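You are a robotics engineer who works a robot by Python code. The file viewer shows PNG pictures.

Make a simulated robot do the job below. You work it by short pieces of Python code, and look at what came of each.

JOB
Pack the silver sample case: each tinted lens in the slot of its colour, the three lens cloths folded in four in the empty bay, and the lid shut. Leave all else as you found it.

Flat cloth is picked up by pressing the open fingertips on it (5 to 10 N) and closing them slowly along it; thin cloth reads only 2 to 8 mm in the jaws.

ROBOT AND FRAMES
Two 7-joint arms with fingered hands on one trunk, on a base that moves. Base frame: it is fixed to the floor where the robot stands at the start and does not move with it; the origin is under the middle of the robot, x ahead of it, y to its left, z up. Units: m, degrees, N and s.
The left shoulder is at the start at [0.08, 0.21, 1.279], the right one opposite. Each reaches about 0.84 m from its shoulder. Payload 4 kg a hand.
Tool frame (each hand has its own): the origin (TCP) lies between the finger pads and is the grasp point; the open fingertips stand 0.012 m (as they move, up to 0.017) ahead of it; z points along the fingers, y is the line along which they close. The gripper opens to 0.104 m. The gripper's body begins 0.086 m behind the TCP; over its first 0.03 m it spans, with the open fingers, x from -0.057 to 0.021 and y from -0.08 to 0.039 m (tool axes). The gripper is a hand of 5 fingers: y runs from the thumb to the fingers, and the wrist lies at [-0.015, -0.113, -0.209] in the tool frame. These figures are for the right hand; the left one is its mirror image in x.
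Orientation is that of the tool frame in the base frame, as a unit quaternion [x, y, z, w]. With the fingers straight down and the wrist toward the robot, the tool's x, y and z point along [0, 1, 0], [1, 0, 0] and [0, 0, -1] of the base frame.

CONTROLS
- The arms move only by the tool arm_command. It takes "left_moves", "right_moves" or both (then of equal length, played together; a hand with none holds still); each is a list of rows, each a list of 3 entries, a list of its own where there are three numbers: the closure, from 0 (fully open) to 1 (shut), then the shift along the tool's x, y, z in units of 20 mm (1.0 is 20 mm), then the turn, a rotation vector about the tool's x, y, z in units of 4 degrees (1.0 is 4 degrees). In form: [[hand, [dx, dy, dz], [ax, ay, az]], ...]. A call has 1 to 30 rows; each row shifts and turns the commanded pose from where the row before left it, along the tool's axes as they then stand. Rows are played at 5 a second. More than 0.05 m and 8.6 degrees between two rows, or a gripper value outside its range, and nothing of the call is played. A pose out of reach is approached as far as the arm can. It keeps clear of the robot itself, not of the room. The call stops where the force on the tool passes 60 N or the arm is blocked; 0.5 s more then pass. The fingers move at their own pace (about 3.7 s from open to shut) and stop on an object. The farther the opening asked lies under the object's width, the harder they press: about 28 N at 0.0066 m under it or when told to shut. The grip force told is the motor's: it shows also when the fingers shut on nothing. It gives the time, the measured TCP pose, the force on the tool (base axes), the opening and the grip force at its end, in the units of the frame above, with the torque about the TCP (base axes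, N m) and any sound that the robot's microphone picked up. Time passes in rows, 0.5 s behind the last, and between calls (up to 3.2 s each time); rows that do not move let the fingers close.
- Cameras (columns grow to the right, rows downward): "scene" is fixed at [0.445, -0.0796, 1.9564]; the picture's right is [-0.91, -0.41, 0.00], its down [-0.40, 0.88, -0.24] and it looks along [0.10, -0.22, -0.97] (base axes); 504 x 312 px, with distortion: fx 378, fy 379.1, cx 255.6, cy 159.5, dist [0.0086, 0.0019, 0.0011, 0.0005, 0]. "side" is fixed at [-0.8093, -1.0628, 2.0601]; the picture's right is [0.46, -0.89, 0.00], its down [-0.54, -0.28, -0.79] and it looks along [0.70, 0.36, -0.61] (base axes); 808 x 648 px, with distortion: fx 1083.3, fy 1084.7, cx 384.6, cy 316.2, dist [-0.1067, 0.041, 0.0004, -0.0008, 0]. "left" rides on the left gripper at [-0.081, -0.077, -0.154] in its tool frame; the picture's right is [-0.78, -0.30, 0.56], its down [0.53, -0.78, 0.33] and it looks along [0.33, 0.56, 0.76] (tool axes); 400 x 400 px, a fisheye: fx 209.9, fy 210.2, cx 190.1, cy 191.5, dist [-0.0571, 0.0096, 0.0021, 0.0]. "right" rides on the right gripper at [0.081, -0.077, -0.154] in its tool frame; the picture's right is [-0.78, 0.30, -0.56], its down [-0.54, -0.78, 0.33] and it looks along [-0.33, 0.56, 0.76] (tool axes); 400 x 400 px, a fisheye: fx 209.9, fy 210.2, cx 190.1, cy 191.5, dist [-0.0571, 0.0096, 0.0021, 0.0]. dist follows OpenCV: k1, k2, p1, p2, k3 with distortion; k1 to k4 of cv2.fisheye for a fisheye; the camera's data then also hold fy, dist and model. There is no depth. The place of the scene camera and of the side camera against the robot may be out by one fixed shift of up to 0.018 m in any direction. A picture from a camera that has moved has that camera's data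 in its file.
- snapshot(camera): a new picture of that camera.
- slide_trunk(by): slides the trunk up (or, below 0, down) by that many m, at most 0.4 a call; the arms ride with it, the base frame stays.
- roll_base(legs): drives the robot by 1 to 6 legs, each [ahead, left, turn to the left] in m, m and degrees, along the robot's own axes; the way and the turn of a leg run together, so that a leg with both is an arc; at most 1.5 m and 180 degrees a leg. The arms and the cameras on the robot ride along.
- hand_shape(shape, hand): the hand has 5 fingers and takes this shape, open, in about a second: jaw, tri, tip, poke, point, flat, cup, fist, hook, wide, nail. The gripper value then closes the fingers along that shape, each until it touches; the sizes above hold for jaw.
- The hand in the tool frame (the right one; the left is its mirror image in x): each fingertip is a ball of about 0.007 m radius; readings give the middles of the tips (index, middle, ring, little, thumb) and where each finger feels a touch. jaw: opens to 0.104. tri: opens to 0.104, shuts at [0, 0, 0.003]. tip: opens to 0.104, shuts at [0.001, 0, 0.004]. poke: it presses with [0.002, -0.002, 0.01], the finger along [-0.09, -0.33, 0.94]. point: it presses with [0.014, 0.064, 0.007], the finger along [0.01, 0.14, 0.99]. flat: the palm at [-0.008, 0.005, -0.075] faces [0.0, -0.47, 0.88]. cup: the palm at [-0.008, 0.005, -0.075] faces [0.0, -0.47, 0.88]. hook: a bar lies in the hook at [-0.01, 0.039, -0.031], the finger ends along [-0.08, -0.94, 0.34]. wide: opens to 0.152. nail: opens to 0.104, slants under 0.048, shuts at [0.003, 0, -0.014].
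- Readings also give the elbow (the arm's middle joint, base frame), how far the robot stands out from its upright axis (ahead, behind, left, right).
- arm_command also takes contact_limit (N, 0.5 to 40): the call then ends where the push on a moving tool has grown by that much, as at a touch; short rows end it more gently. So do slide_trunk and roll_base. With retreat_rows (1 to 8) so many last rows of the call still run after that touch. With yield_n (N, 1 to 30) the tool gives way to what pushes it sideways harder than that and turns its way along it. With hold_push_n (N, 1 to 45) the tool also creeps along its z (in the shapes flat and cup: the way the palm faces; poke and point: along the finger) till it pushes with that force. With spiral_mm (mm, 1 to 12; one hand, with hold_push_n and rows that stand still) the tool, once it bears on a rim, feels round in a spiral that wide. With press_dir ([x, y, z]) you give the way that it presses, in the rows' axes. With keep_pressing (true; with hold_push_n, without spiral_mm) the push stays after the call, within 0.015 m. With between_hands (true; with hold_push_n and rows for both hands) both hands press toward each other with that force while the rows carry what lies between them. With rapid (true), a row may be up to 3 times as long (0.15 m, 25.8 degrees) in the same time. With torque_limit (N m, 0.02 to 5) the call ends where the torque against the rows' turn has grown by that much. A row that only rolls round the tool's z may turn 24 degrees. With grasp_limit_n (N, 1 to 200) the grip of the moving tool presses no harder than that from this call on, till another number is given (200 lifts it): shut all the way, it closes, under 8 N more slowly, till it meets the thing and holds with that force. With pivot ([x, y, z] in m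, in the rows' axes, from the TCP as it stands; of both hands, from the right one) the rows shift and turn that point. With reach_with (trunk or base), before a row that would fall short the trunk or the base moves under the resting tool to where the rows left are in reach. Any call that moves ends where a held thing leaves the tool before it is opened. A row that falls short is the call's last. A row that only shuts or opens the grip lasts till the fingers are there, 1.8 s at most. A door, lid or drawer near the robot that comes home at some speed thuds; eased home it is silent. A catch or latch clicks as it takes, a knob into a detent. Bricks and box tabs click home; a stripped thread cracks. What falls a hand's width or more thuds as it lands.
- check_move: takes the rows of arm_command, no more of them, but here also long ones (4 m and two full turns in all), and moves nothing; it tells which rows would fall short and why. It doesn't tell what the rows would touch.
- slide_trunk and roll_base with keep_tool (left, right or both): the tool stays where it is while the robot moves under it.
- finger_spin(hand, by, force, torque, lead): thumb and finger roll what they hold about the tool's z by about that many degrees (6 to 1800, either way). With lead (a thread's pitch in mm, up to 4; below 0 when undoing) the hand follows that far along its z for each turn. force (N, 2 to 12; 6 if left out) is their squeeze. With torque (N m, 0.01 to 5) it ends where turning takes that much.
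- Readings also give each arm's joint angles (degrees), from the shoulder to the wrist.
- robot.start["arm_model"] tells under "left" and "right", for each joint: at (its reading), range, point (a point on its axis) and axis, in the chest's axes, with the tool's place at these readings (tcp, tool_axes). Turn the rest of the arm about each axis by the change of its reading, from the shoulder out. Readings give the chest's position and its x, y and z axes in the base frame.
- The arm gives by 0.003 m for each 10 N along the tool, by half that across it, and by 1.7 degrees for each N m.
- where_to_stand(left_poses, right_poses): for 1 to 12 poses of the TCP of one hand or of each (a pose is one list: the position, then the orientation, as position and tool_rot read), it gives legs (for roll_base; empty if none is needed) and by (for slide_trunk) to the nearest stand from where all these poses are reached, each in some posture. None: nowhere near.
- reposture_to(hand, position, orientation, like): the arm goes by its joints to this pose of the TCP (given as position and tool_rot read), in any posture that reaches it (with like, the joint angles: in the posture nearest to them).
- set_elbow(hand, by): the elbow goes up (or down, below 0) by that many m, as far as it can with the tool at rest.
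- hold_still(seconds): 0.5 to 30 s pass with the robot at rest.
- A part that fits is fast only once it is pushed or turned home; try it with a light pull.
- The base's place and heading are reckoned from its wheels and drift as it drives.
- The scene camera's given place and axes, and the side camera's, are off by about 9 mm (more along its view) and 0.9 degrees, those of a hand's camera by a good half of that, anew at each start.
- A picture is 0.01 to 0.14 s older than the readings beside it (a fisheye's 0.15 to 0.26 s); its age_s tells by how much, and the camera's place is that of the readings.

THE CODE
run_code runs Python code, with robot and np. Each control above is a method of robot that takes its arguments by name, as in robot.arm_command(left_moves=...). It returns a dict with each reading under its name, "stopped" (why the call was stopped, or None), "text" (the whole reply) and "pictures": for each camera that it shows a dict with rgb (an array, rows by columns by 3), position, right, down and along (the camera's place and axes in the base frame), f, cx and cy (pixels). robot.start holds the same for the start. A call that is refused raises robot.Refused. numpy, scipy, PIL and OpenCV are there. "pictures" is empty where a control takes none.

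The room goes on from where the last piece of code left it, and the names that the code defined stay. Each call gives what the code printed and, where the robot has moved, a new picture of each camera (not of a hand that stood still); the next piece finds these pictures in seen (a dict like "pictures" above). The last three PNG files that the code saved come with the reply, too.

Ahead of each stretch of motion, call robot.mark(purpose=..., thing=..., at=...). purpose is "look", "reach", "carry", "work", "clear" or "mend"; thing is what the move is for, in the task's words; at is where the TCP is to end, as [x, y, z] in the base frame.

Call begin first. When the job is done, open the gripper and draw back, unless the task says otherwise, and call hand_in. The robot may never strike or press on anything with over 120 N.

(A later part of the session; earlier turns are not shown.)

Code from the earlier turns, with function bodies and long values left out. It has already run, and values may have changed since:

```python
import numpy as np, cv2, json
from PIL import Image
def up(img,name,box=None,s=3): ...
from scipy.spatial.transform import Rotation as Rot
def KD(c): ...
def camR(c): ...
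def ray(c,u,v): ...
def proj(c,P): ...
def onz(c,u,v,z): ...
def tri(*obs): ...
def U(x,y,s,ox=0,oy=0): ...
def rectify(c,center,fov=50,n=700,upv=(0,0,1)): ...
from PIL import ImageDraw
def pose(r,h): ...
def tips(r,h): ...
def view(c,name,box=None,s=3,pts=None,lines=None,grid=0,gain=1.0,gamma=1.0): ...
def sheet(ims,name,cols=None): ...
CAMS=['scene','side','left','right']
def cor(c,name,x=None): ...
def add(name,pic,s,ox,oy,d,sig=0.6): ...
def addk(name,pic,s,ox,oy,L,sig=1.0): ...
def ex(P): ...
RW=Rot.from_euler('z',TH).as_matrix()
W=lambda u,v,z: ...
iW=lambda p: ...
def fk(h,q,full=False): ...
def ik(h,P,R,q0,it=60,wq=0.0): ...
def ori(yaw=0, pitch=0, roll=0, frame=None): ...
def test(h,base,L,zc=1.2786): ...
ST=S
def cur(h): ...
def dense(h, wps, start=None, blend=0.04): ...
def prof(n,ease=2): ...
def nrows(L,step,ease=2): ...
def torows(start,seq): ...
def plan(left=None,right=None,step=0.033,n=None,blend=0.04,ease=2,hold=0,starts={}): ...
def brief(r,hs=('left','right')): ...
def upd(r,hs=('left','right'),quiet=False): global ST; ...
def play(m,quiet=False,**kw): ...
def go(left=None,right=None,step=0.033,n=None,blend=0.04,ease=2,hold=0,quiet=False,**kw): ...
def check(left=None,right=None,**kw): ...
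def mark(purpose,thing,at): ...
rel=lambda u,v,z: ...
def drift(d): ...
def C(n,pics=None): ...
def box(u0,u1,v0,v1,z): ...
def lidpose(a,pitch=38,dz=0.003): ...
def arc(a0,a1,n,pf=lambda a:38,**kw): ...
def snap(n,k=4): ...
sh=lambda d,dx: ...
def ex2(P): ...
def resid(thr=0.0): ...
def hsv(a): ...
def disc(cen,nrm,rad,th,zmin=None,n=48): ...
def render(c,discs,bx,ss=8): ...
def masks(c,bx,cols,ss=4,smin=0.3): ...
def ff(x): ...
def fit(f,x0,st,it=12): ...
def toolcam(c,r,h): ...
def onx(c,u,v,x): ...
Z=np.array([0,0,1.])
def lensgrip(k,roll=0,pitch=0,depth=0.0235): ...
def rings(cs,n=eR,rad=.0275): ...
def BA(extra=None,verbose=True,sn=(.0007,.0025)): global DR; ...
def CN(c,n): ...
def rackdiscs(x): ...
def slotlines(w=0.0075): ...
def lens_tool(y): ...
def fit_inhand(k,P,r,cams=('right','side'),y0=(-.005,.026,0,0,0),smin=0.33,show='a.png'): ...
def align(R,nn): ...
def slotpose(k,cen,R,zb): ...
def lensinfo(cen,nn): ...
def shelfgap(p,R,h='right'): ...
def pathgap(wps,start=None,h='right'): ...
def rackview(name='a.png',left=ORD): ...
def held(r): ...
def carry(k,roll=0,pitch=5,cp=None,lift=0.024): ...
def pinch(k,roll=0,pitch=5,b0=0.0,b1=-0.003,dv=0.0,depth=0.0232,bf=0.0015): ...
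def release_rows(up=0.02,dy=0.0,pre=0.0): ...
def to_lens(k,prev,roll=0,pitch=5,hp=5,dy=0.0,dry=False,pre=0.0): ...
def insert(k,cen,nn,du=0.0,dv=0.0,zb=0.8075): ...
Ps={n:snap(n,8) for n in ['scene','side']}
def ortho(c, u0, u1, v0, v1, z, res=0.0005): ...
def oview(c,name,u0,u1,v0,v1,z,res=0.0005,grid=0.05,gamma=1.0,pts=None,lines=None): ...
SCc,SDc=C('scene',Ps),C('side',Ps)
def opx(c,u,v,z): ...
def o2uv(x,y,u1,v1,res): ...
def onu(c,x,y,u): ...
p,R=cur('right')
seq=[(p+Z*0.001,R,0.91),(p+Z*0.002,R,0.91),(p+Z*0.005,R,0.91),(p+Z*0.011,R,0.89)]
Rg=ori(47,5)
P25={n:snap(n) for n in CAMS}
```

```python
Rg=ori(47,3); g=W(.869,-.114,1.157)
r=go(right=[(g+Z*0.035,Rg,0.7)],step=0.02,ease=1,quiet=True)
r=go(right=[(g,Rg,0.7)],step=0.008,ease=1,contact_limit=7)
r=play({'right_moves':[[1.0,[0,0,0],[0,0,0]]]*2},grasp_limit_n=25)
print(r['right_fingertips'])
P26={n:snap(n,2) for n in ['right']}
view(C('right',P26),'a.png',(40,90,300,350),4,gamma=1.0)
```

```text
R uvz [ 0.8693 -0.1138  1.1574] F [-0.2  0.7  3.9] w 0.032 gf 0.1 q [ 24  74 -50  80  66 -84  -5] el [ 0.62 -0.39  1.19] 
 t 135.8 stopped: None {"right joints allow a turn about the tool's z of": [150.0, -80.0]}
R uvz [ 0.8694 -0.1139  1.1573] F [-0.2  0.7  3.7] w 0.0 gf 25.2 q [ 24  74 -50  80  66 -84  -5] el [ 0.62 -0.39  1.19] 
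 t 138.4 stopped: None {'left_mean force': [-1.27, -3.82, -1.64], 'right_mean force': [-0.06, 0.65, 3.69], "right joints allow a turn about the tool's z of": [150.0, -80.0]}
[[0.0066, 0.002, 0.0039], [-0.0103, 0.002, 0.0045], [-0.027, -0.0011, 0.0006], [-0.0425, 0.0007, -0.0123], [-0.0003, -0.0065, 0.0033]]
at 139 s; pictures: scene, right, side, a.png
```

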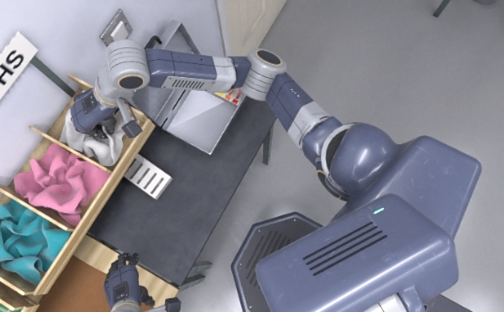

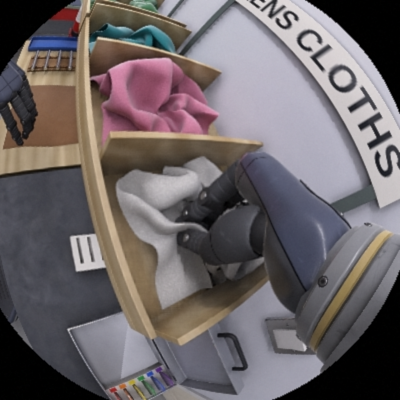

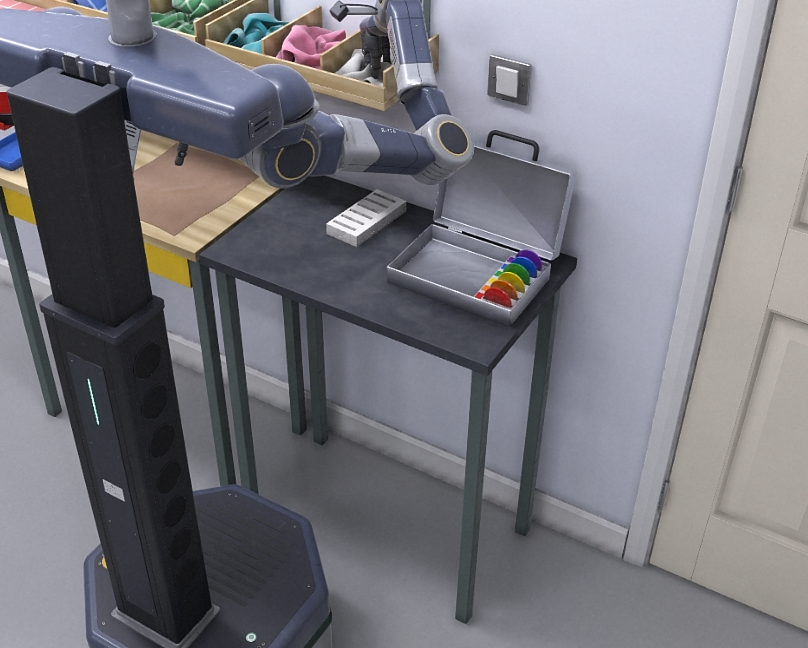

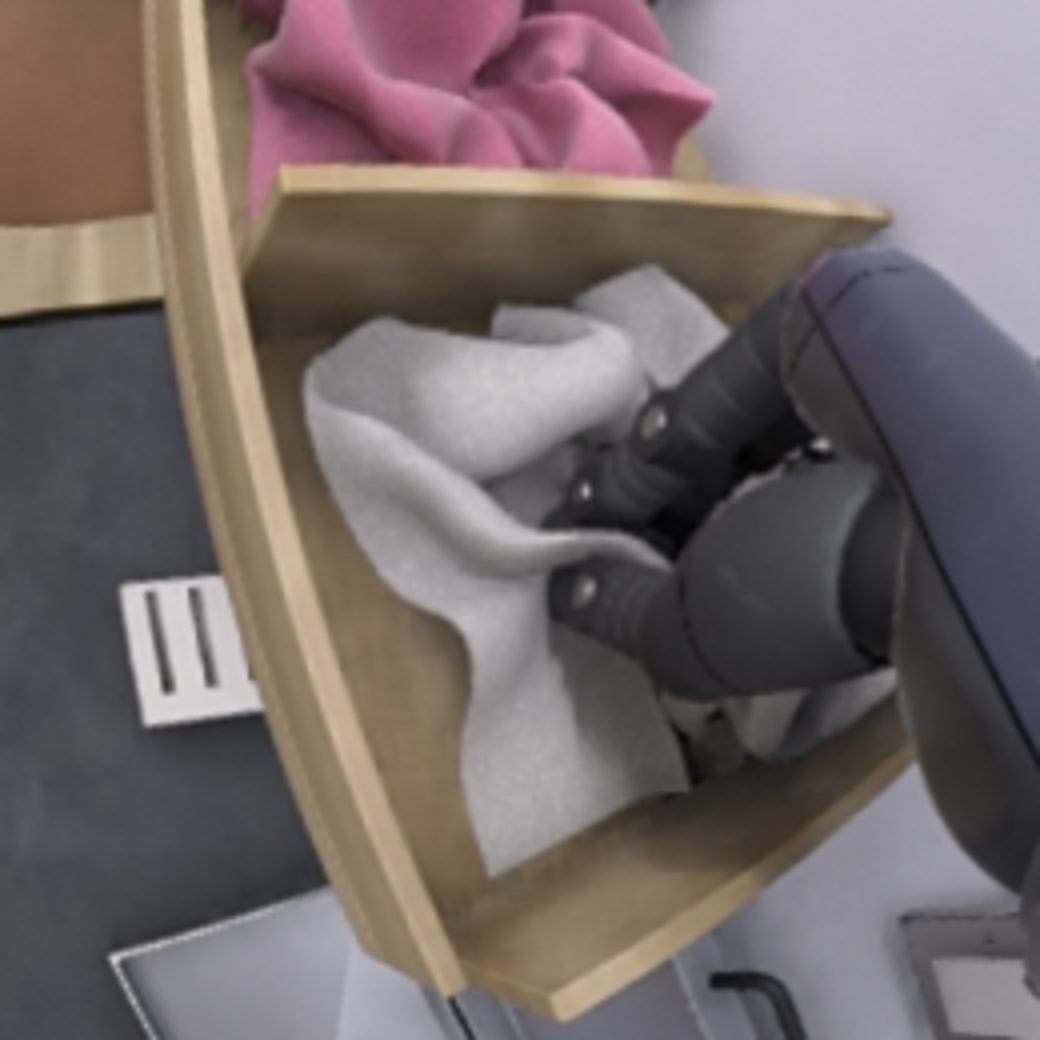

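```python
wp=[(W(.865,-.112,1.28),ori(45,8)),(W(.79,-.10,1.38),ori(35,25,10)),(W(.68,-.08,1.34),ori(20,25,25)),(W(.675,-.07,1.24),ori(15,20,25))]
check(right=wp)
mark('carry','white lens cloth',wp[-1][0])
r=go(right=wp[:1],step=0.025)
Pq={n:snap(n,1) for n in ['right','side']}
view(C('right',Pq),'a.png',s=2.5)
```

```text
17 rows: every row is in reach
right fingertips at the last pose, as now bent (base frame): [[0.667, -0.115, 1.241], [0.673, -0.13, 1.234], [0.674, -0.147, 1.229], [0.678, -0.165, 1.234], [0.661, -0.123, 1.236]]
R uvz [ 0.8648 -0.1113  1.2799] F [0.5 0.8 0. ] w 0.0 gf 25.3 q [ 21  88 -42  75  71 -90   0] el [ 0.64 -0.38  1.25] 
 t 140.3 stopped: None {"right joints allow a turn about the tool's z of": [100.0, -70.0]}
at 141 s; pictures: scene, right, side, a.png
```

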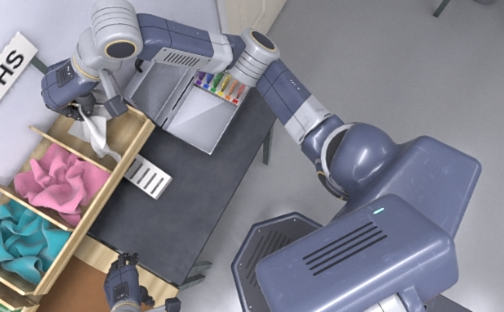

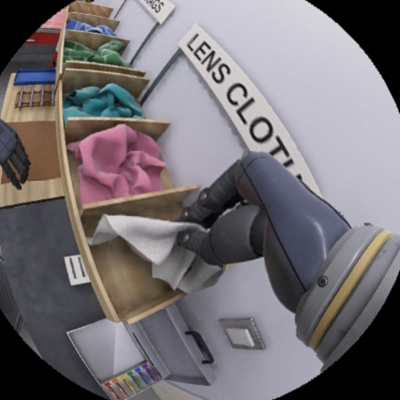

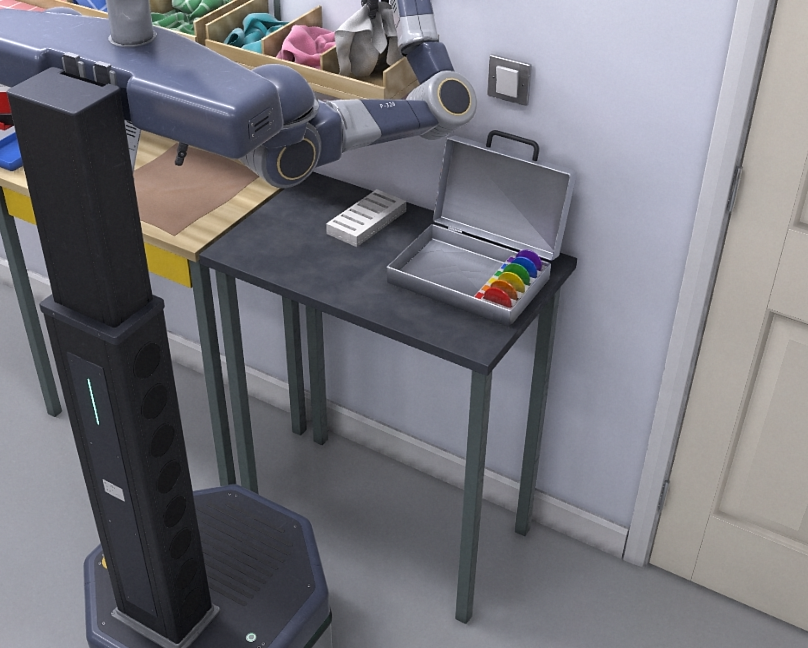

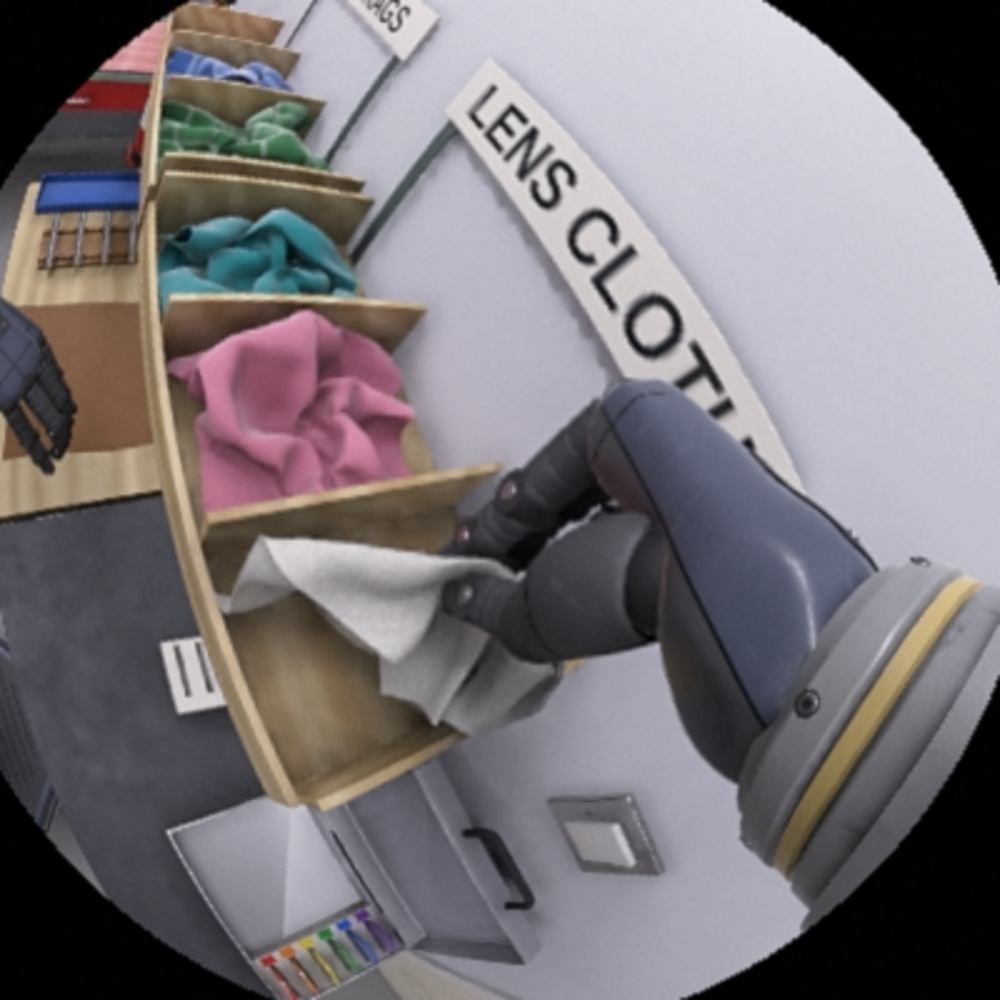

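```python
wp=[(W(.80,-.10,1.39),ori(35,22,10)),(W(.68,-.08,1.35),ori(20,25,25)),(W(.675,-.08,1.22),ori(15,20,25))]
r=go(right=wp,step=0.028,blend=0.06,hold=2)
P27={n:snap(n,2) for n in CAMS}; S27=ST
view(C('side',P27),'a.png',(200,0,460,300),4)
view(C('right',P27),'b.png',s=2.5)
view(C('left',P27),'c.png',s=2.5)
```

```text
R uvz [ 0.6752 -0.0803  1.2201] F [-2.1  1.   0.4] w 0.0 gf 25.2 q [ 34  62 -46 136  52 -93  60] el [ 0.57 -0.42  1.13] 
 t 144.3 stopped: None {'left_mean force': [-1.22, -1.62, 0.41], 'right_mean force': [-1.9, 1.48, 0.45], "right joints allow a turn about the tool's z of": [100.0, -230.0]}
at 145 s; pictures: scene, right, side, a.png, b.png, c.png
```

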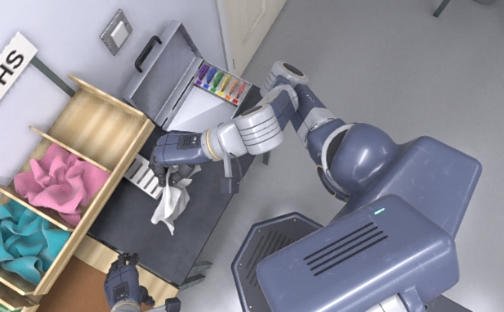

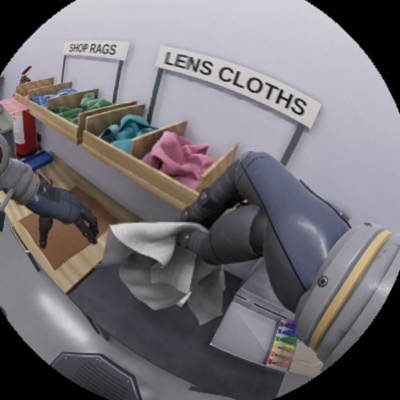

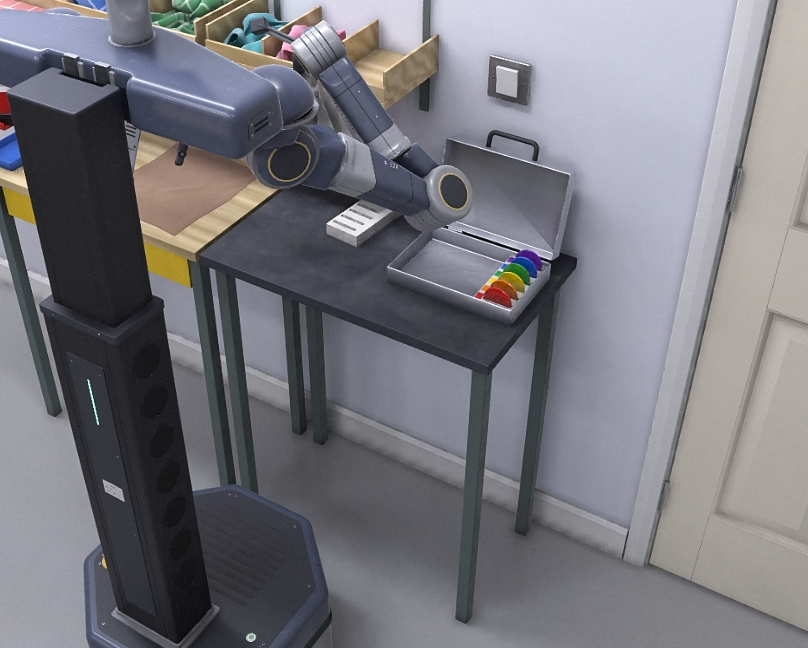

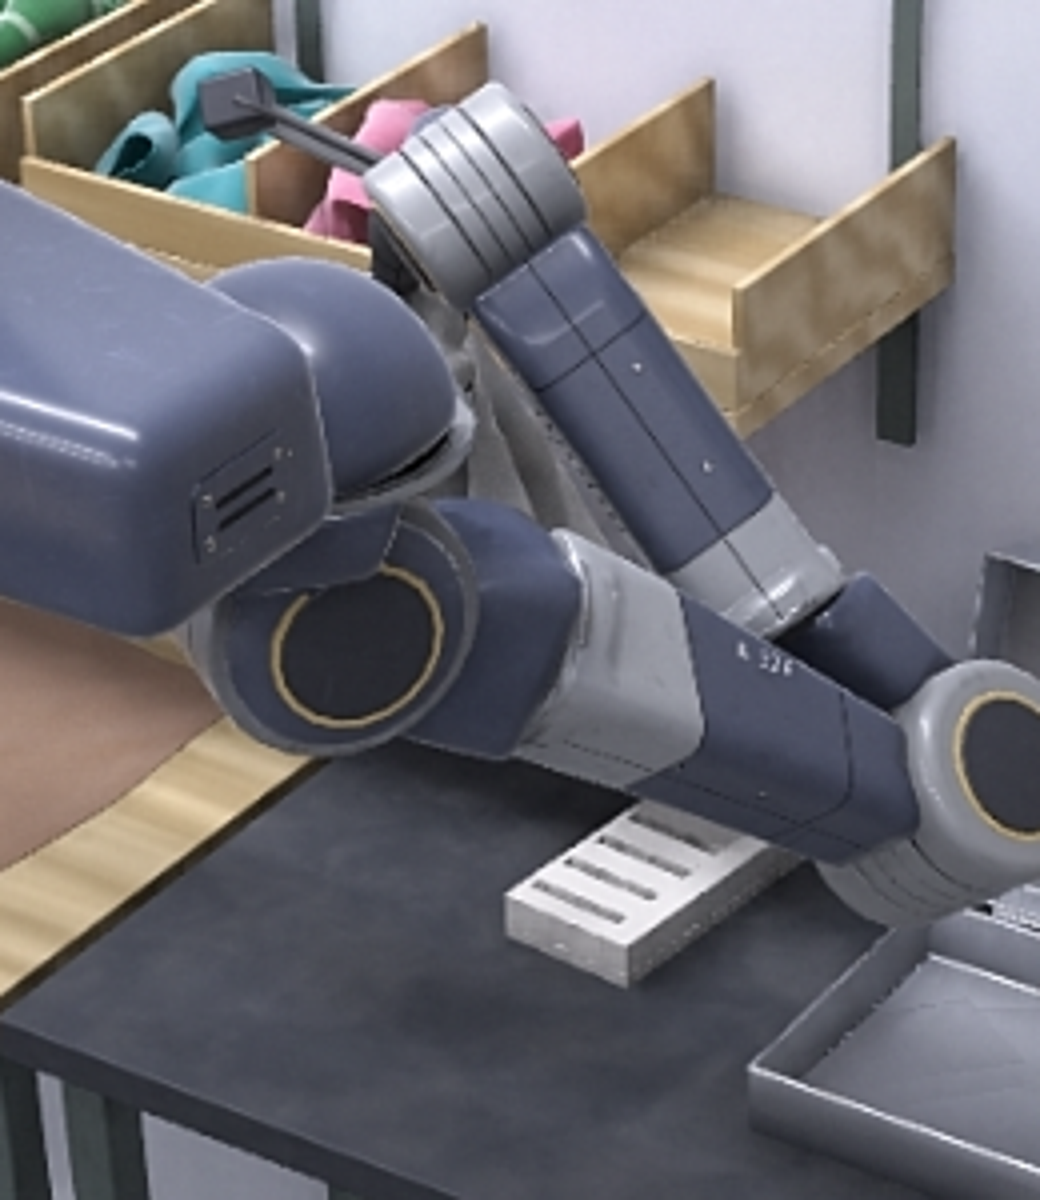

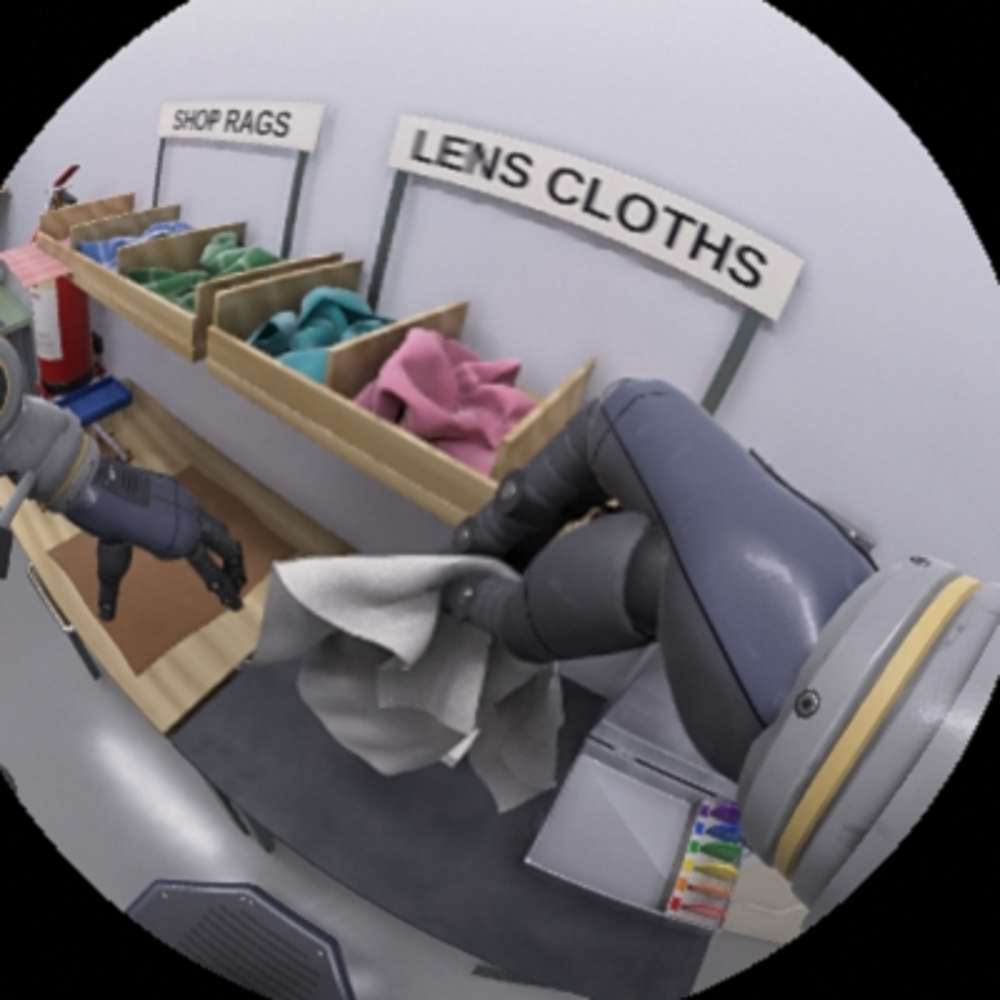

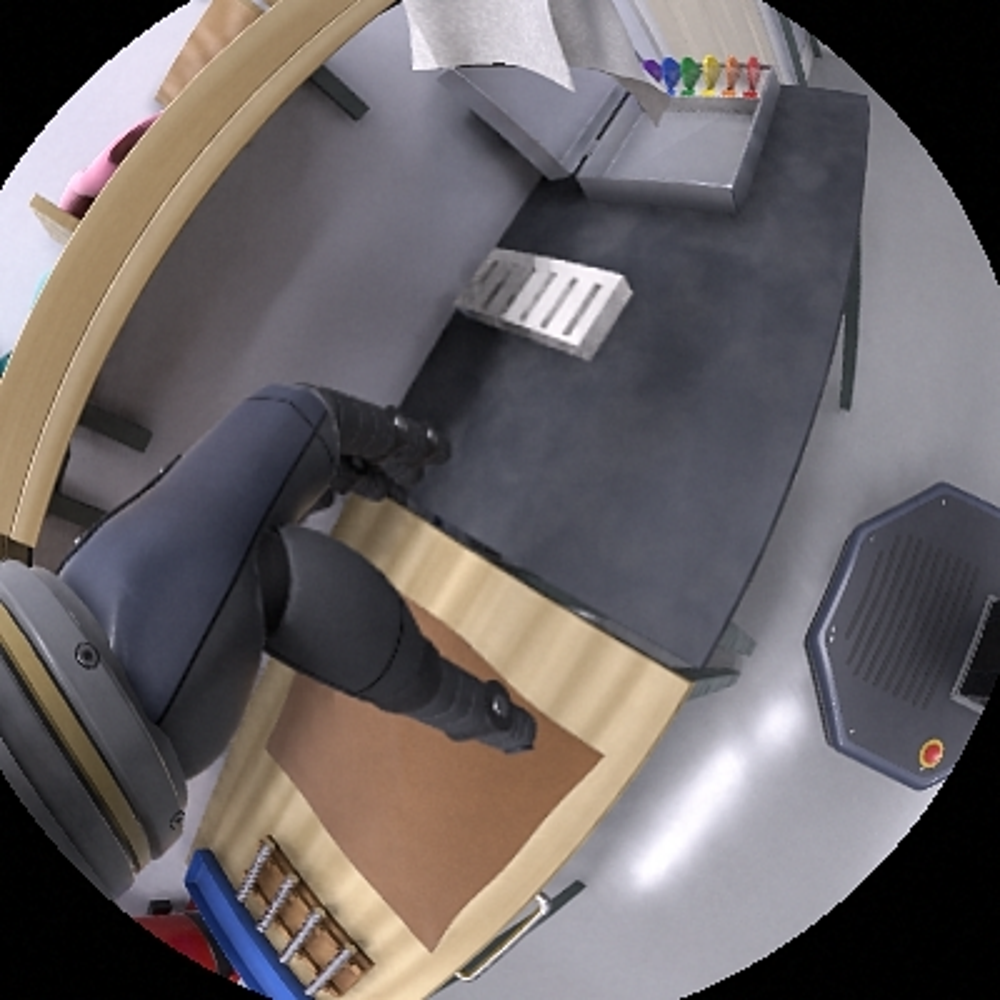

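```python
P27={n:snap(n,4) for n in CAMS}
view(C('scene',P27),'a.png',(135,150,215,245),12,grid=10)
view(C('right',P27),'b.png',(90,200,260,335),8,grid=10,gamma=.8)
view(C('left',P27),'c.png',(150,0,290,70),10,grid=10)
```

```text
at 145 s; pictures: a.png, b.png, c.png
```

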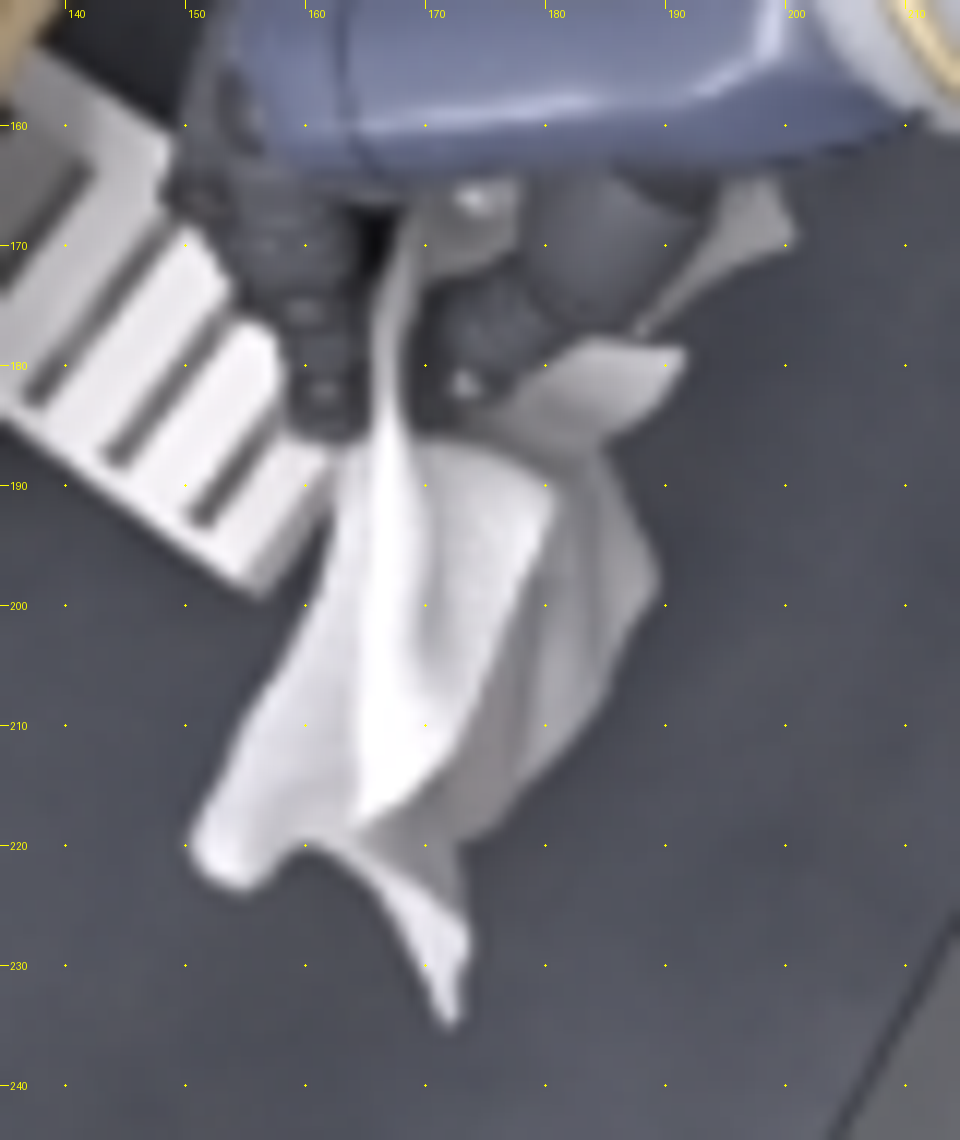

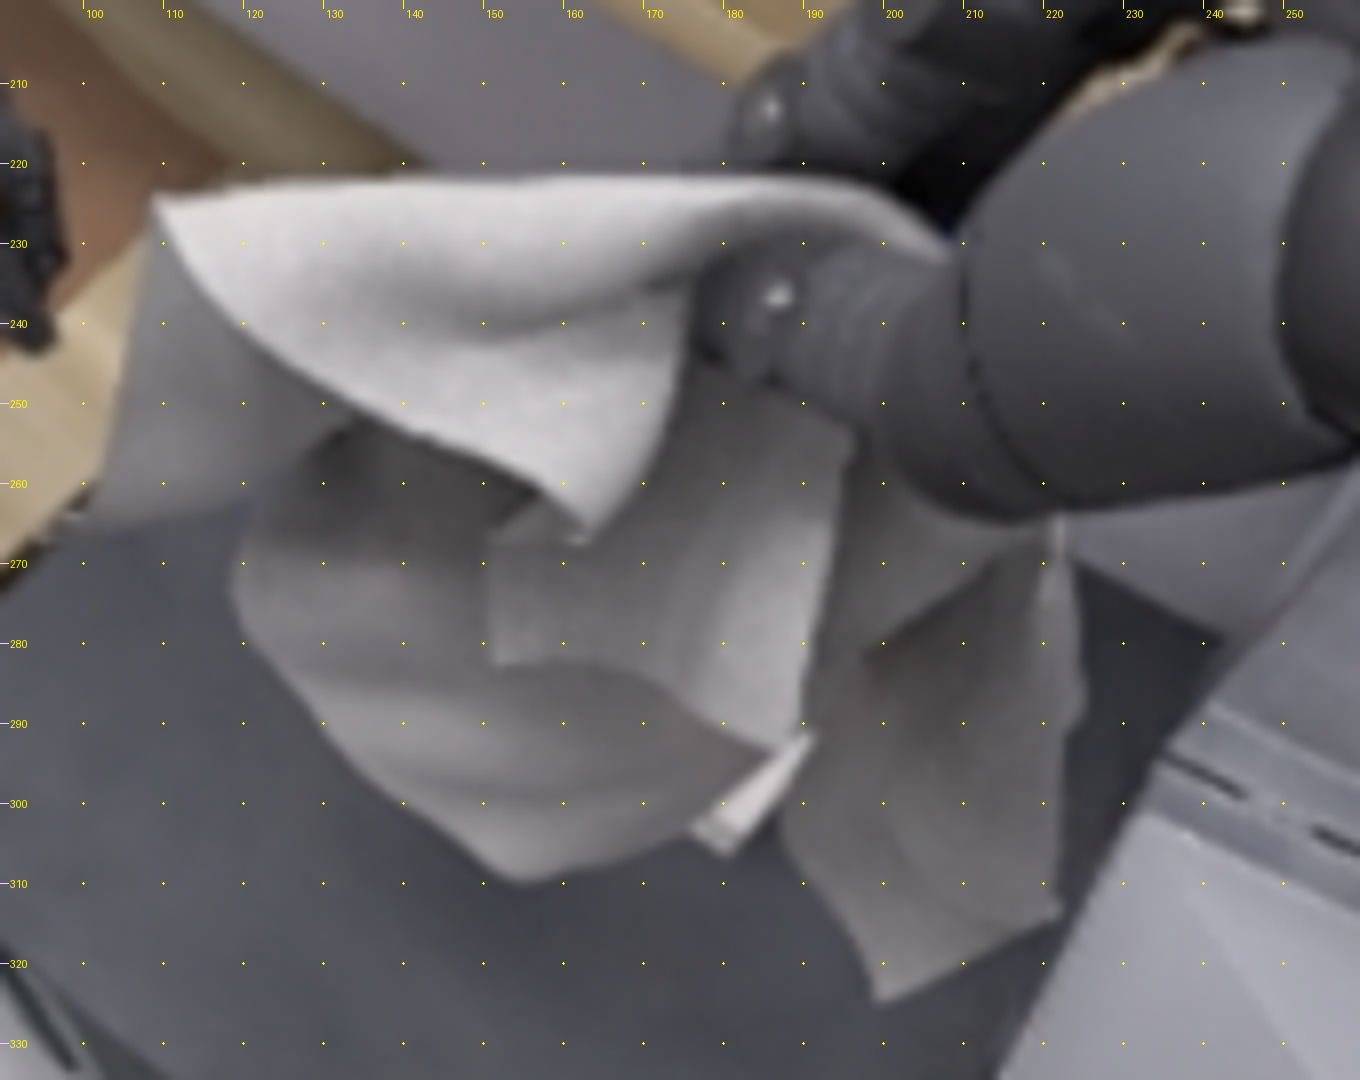

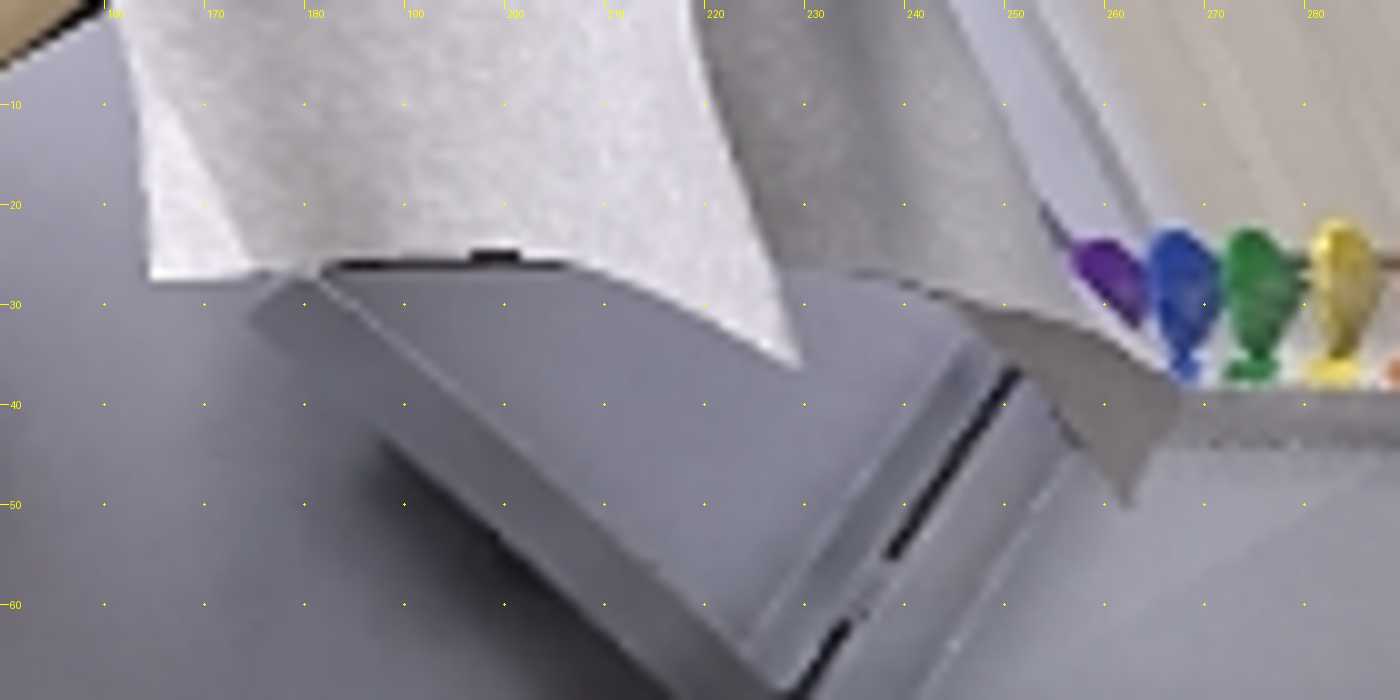

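```python
def T3(P,**o):
    p,e=tri(*[(C(n,P),*q) for n,q in o.items()]); return iW(p),np.round(e,4)
print('A',*T3(P27,scene=(172,235.3),right=(98.5,265.5),left=(229.7,36.5)))
print('low',*T3(P27,scene=(201,169.5),right=(199.3,325),left=(262.3,50.5)))
print('low2',*T3(P27,right=(199.3,325),left=(262.3,50.5)))
print('b',*T3(P27,scene=(164,218.5),right=(109,224)))
print('c',*T3(P27,scene=(181,191),right=(163,266)))
print('d',*T3(P27,scene=(191.7,179),right=(189.5,291)))
print('e',*T3(P27,scene=(189.5,198),right=(154,310)),*T3(P27,right=(154,310),left=(268,39)))
print('f',*T3(P27,scene=(153,223),left=(164.5,27.5)))
```

```text
A [0.6376 0.0111 1.0915] [0.0033 0.0034 0.0013]
low [ 0.7043 -0.1647  0.9589] [0.0165 0.0065 0.0182]
low2 [ 0.7173 -0.1694  0.9521] [0.01 0.01]
b [ 0.644  -0.0129  1.1983] [0.0003 0.0003]
c [ 0.6461 -0.078   1.1884] [0.0012 0.0012]
d [ 0.6401 -0.1111  1.185 ] [0.0016 0.0016]
e [ 0.6646 -0.0826  1.0077] [0.0013 0.0013] [ 0.6596 -0.0846  1.0298] [0.0015 0.0015]
f [0.6828 0.0107 1.1137] [0.0012 0.0012]
at 145 s; pictures: none, as the robot has not moved
```

```python
def rotz(a): return Rot.from_euler('z',a,degrees=True).as_matrix()
pr,Rr=cur('right'); A0=W(.6376,.0111,1.0915)
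pr2=W(.685,-.10,1.11); Rr2=rotz(-30)@Rr; A1=pr2+rotz(-30)@(A0-pr); print(iW(A1))
Rl=ori(28,0,-90); gl=A1+Rl[:,2]*0.016+Z*0.026
pre=gl-Rl[:,2]*0.08
check(right=[(pr2,Rr2)],left=[(pre,Rl,0.55)])
check(left=[(pre,Rl,0.55),(gl,Rl),(W(.68,.05,1.2),ori(0,10,-30))])
test('left',(.289,-.05),[('a',iW(pre),(28,0,-90)),('b',iW(gl),(28,0,-90)),('c',(.68,.05,1.2),(0,10,-30))])
```

```text
[ 0.6982 -0.002   0.9814]
16 rows: every row is in reach
left fingertips at the last pose, as now bent (base frame): [[0.725, 0.022, 1.014], [0.726, 0.022, 0.997], [0.725, 0.026, 0.98], [0.715, 0.042, 0.965], [0.617, -0.023, 1.008]]
right fingertips at the last pose, as now bent (base frame): [[0.678, -0.147, 1.11], [0.677, -0.162, 1.104], [0.67, -0.178, 1.098], [0.663, -0.196, 1.104], [0.67, -0.151, 1.105]]
27 rows: every row is in reach
left fingertips at the last pose, as now bent (base frame): [[0.738, -0.015, 1.211], [0.742, -0.001, 1.202], [0.745, 0.015, 1.197], [0.742, 0.038, 1.205], [0.624, 0.0, 1.189]]
a [-60. -47.  24. 111.  45.  25.  65.] 0.0 0.0 elbow [0.2423 0.3578 1.088 ]
b [-48. -29.  17. 108.  45.  12.  54.] 0.0 0.0 elbow [0.2562 0.2776 1.0243]
c [ 47.  60. -44. 136.  59. -99.  66.] 0.0 0.0 elbow [0.53   0.3538 1.1153]
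at 145 s; pictures: scene, side
```

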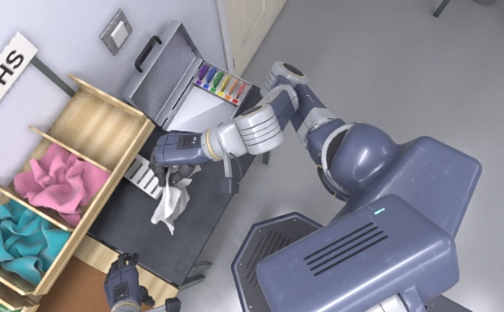

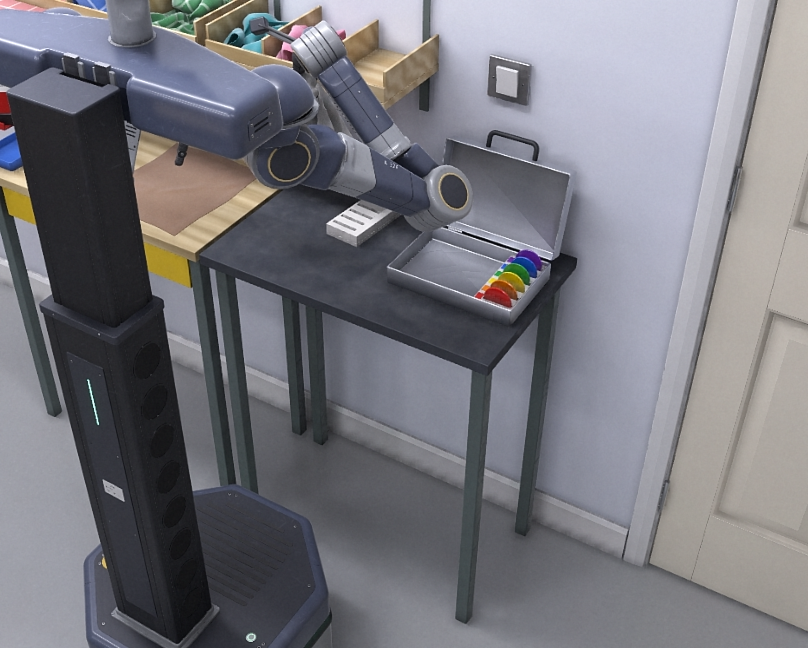

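```python
mark('reach','corner of the white lens cloth',gl)
r=go(right=[(pr2,Rr2)],left=[(pre,Rl,0.55)],hold=2)
P28={n:snap(n,3) for n in CAMS}; S28=ST
view(C('left',P28),'a.png',(80,30,380,330),4,pts=[A1],grid=20,gamma=.9)
sheet([view(C('scene',P28),None,(120,140,230,260),7,pts=[A1],grid=10),view(C('right',P28),None,(70,180,260,350),5,pts=[A1],grid=20,gamma=.8)],'b.png')
```

```text
L uvz [0.6678 0.0551 1.0079] F [-0.4 -1.6  0.1] w 0.0466 gf 0.1 q [ 22 -35  -3 111 102 -46 -20] el [0.19 0.09 1.05] 
R uvz [ 0.6846 -0.1001  1.1105] F [-0.8  1.   0.2] w 0.0 gf 24.2 q [  34   44  -86  140   -6 -103   84] el [ 0.53 -0.39  1.06] 
 t 149.2 stopped: None {'left_mean force': [-0.38, -1.69, 0.94], 'right_mean force': [-0.68, 1.16, 0.23], "left joints allow a turn about the tool's z of": [0.0, -120.0], "right joints allow a turn about the tool's z of": [10.0, -70.0]}
at 149 s; pictures: scene, right, left, side, a.png, b.png
```

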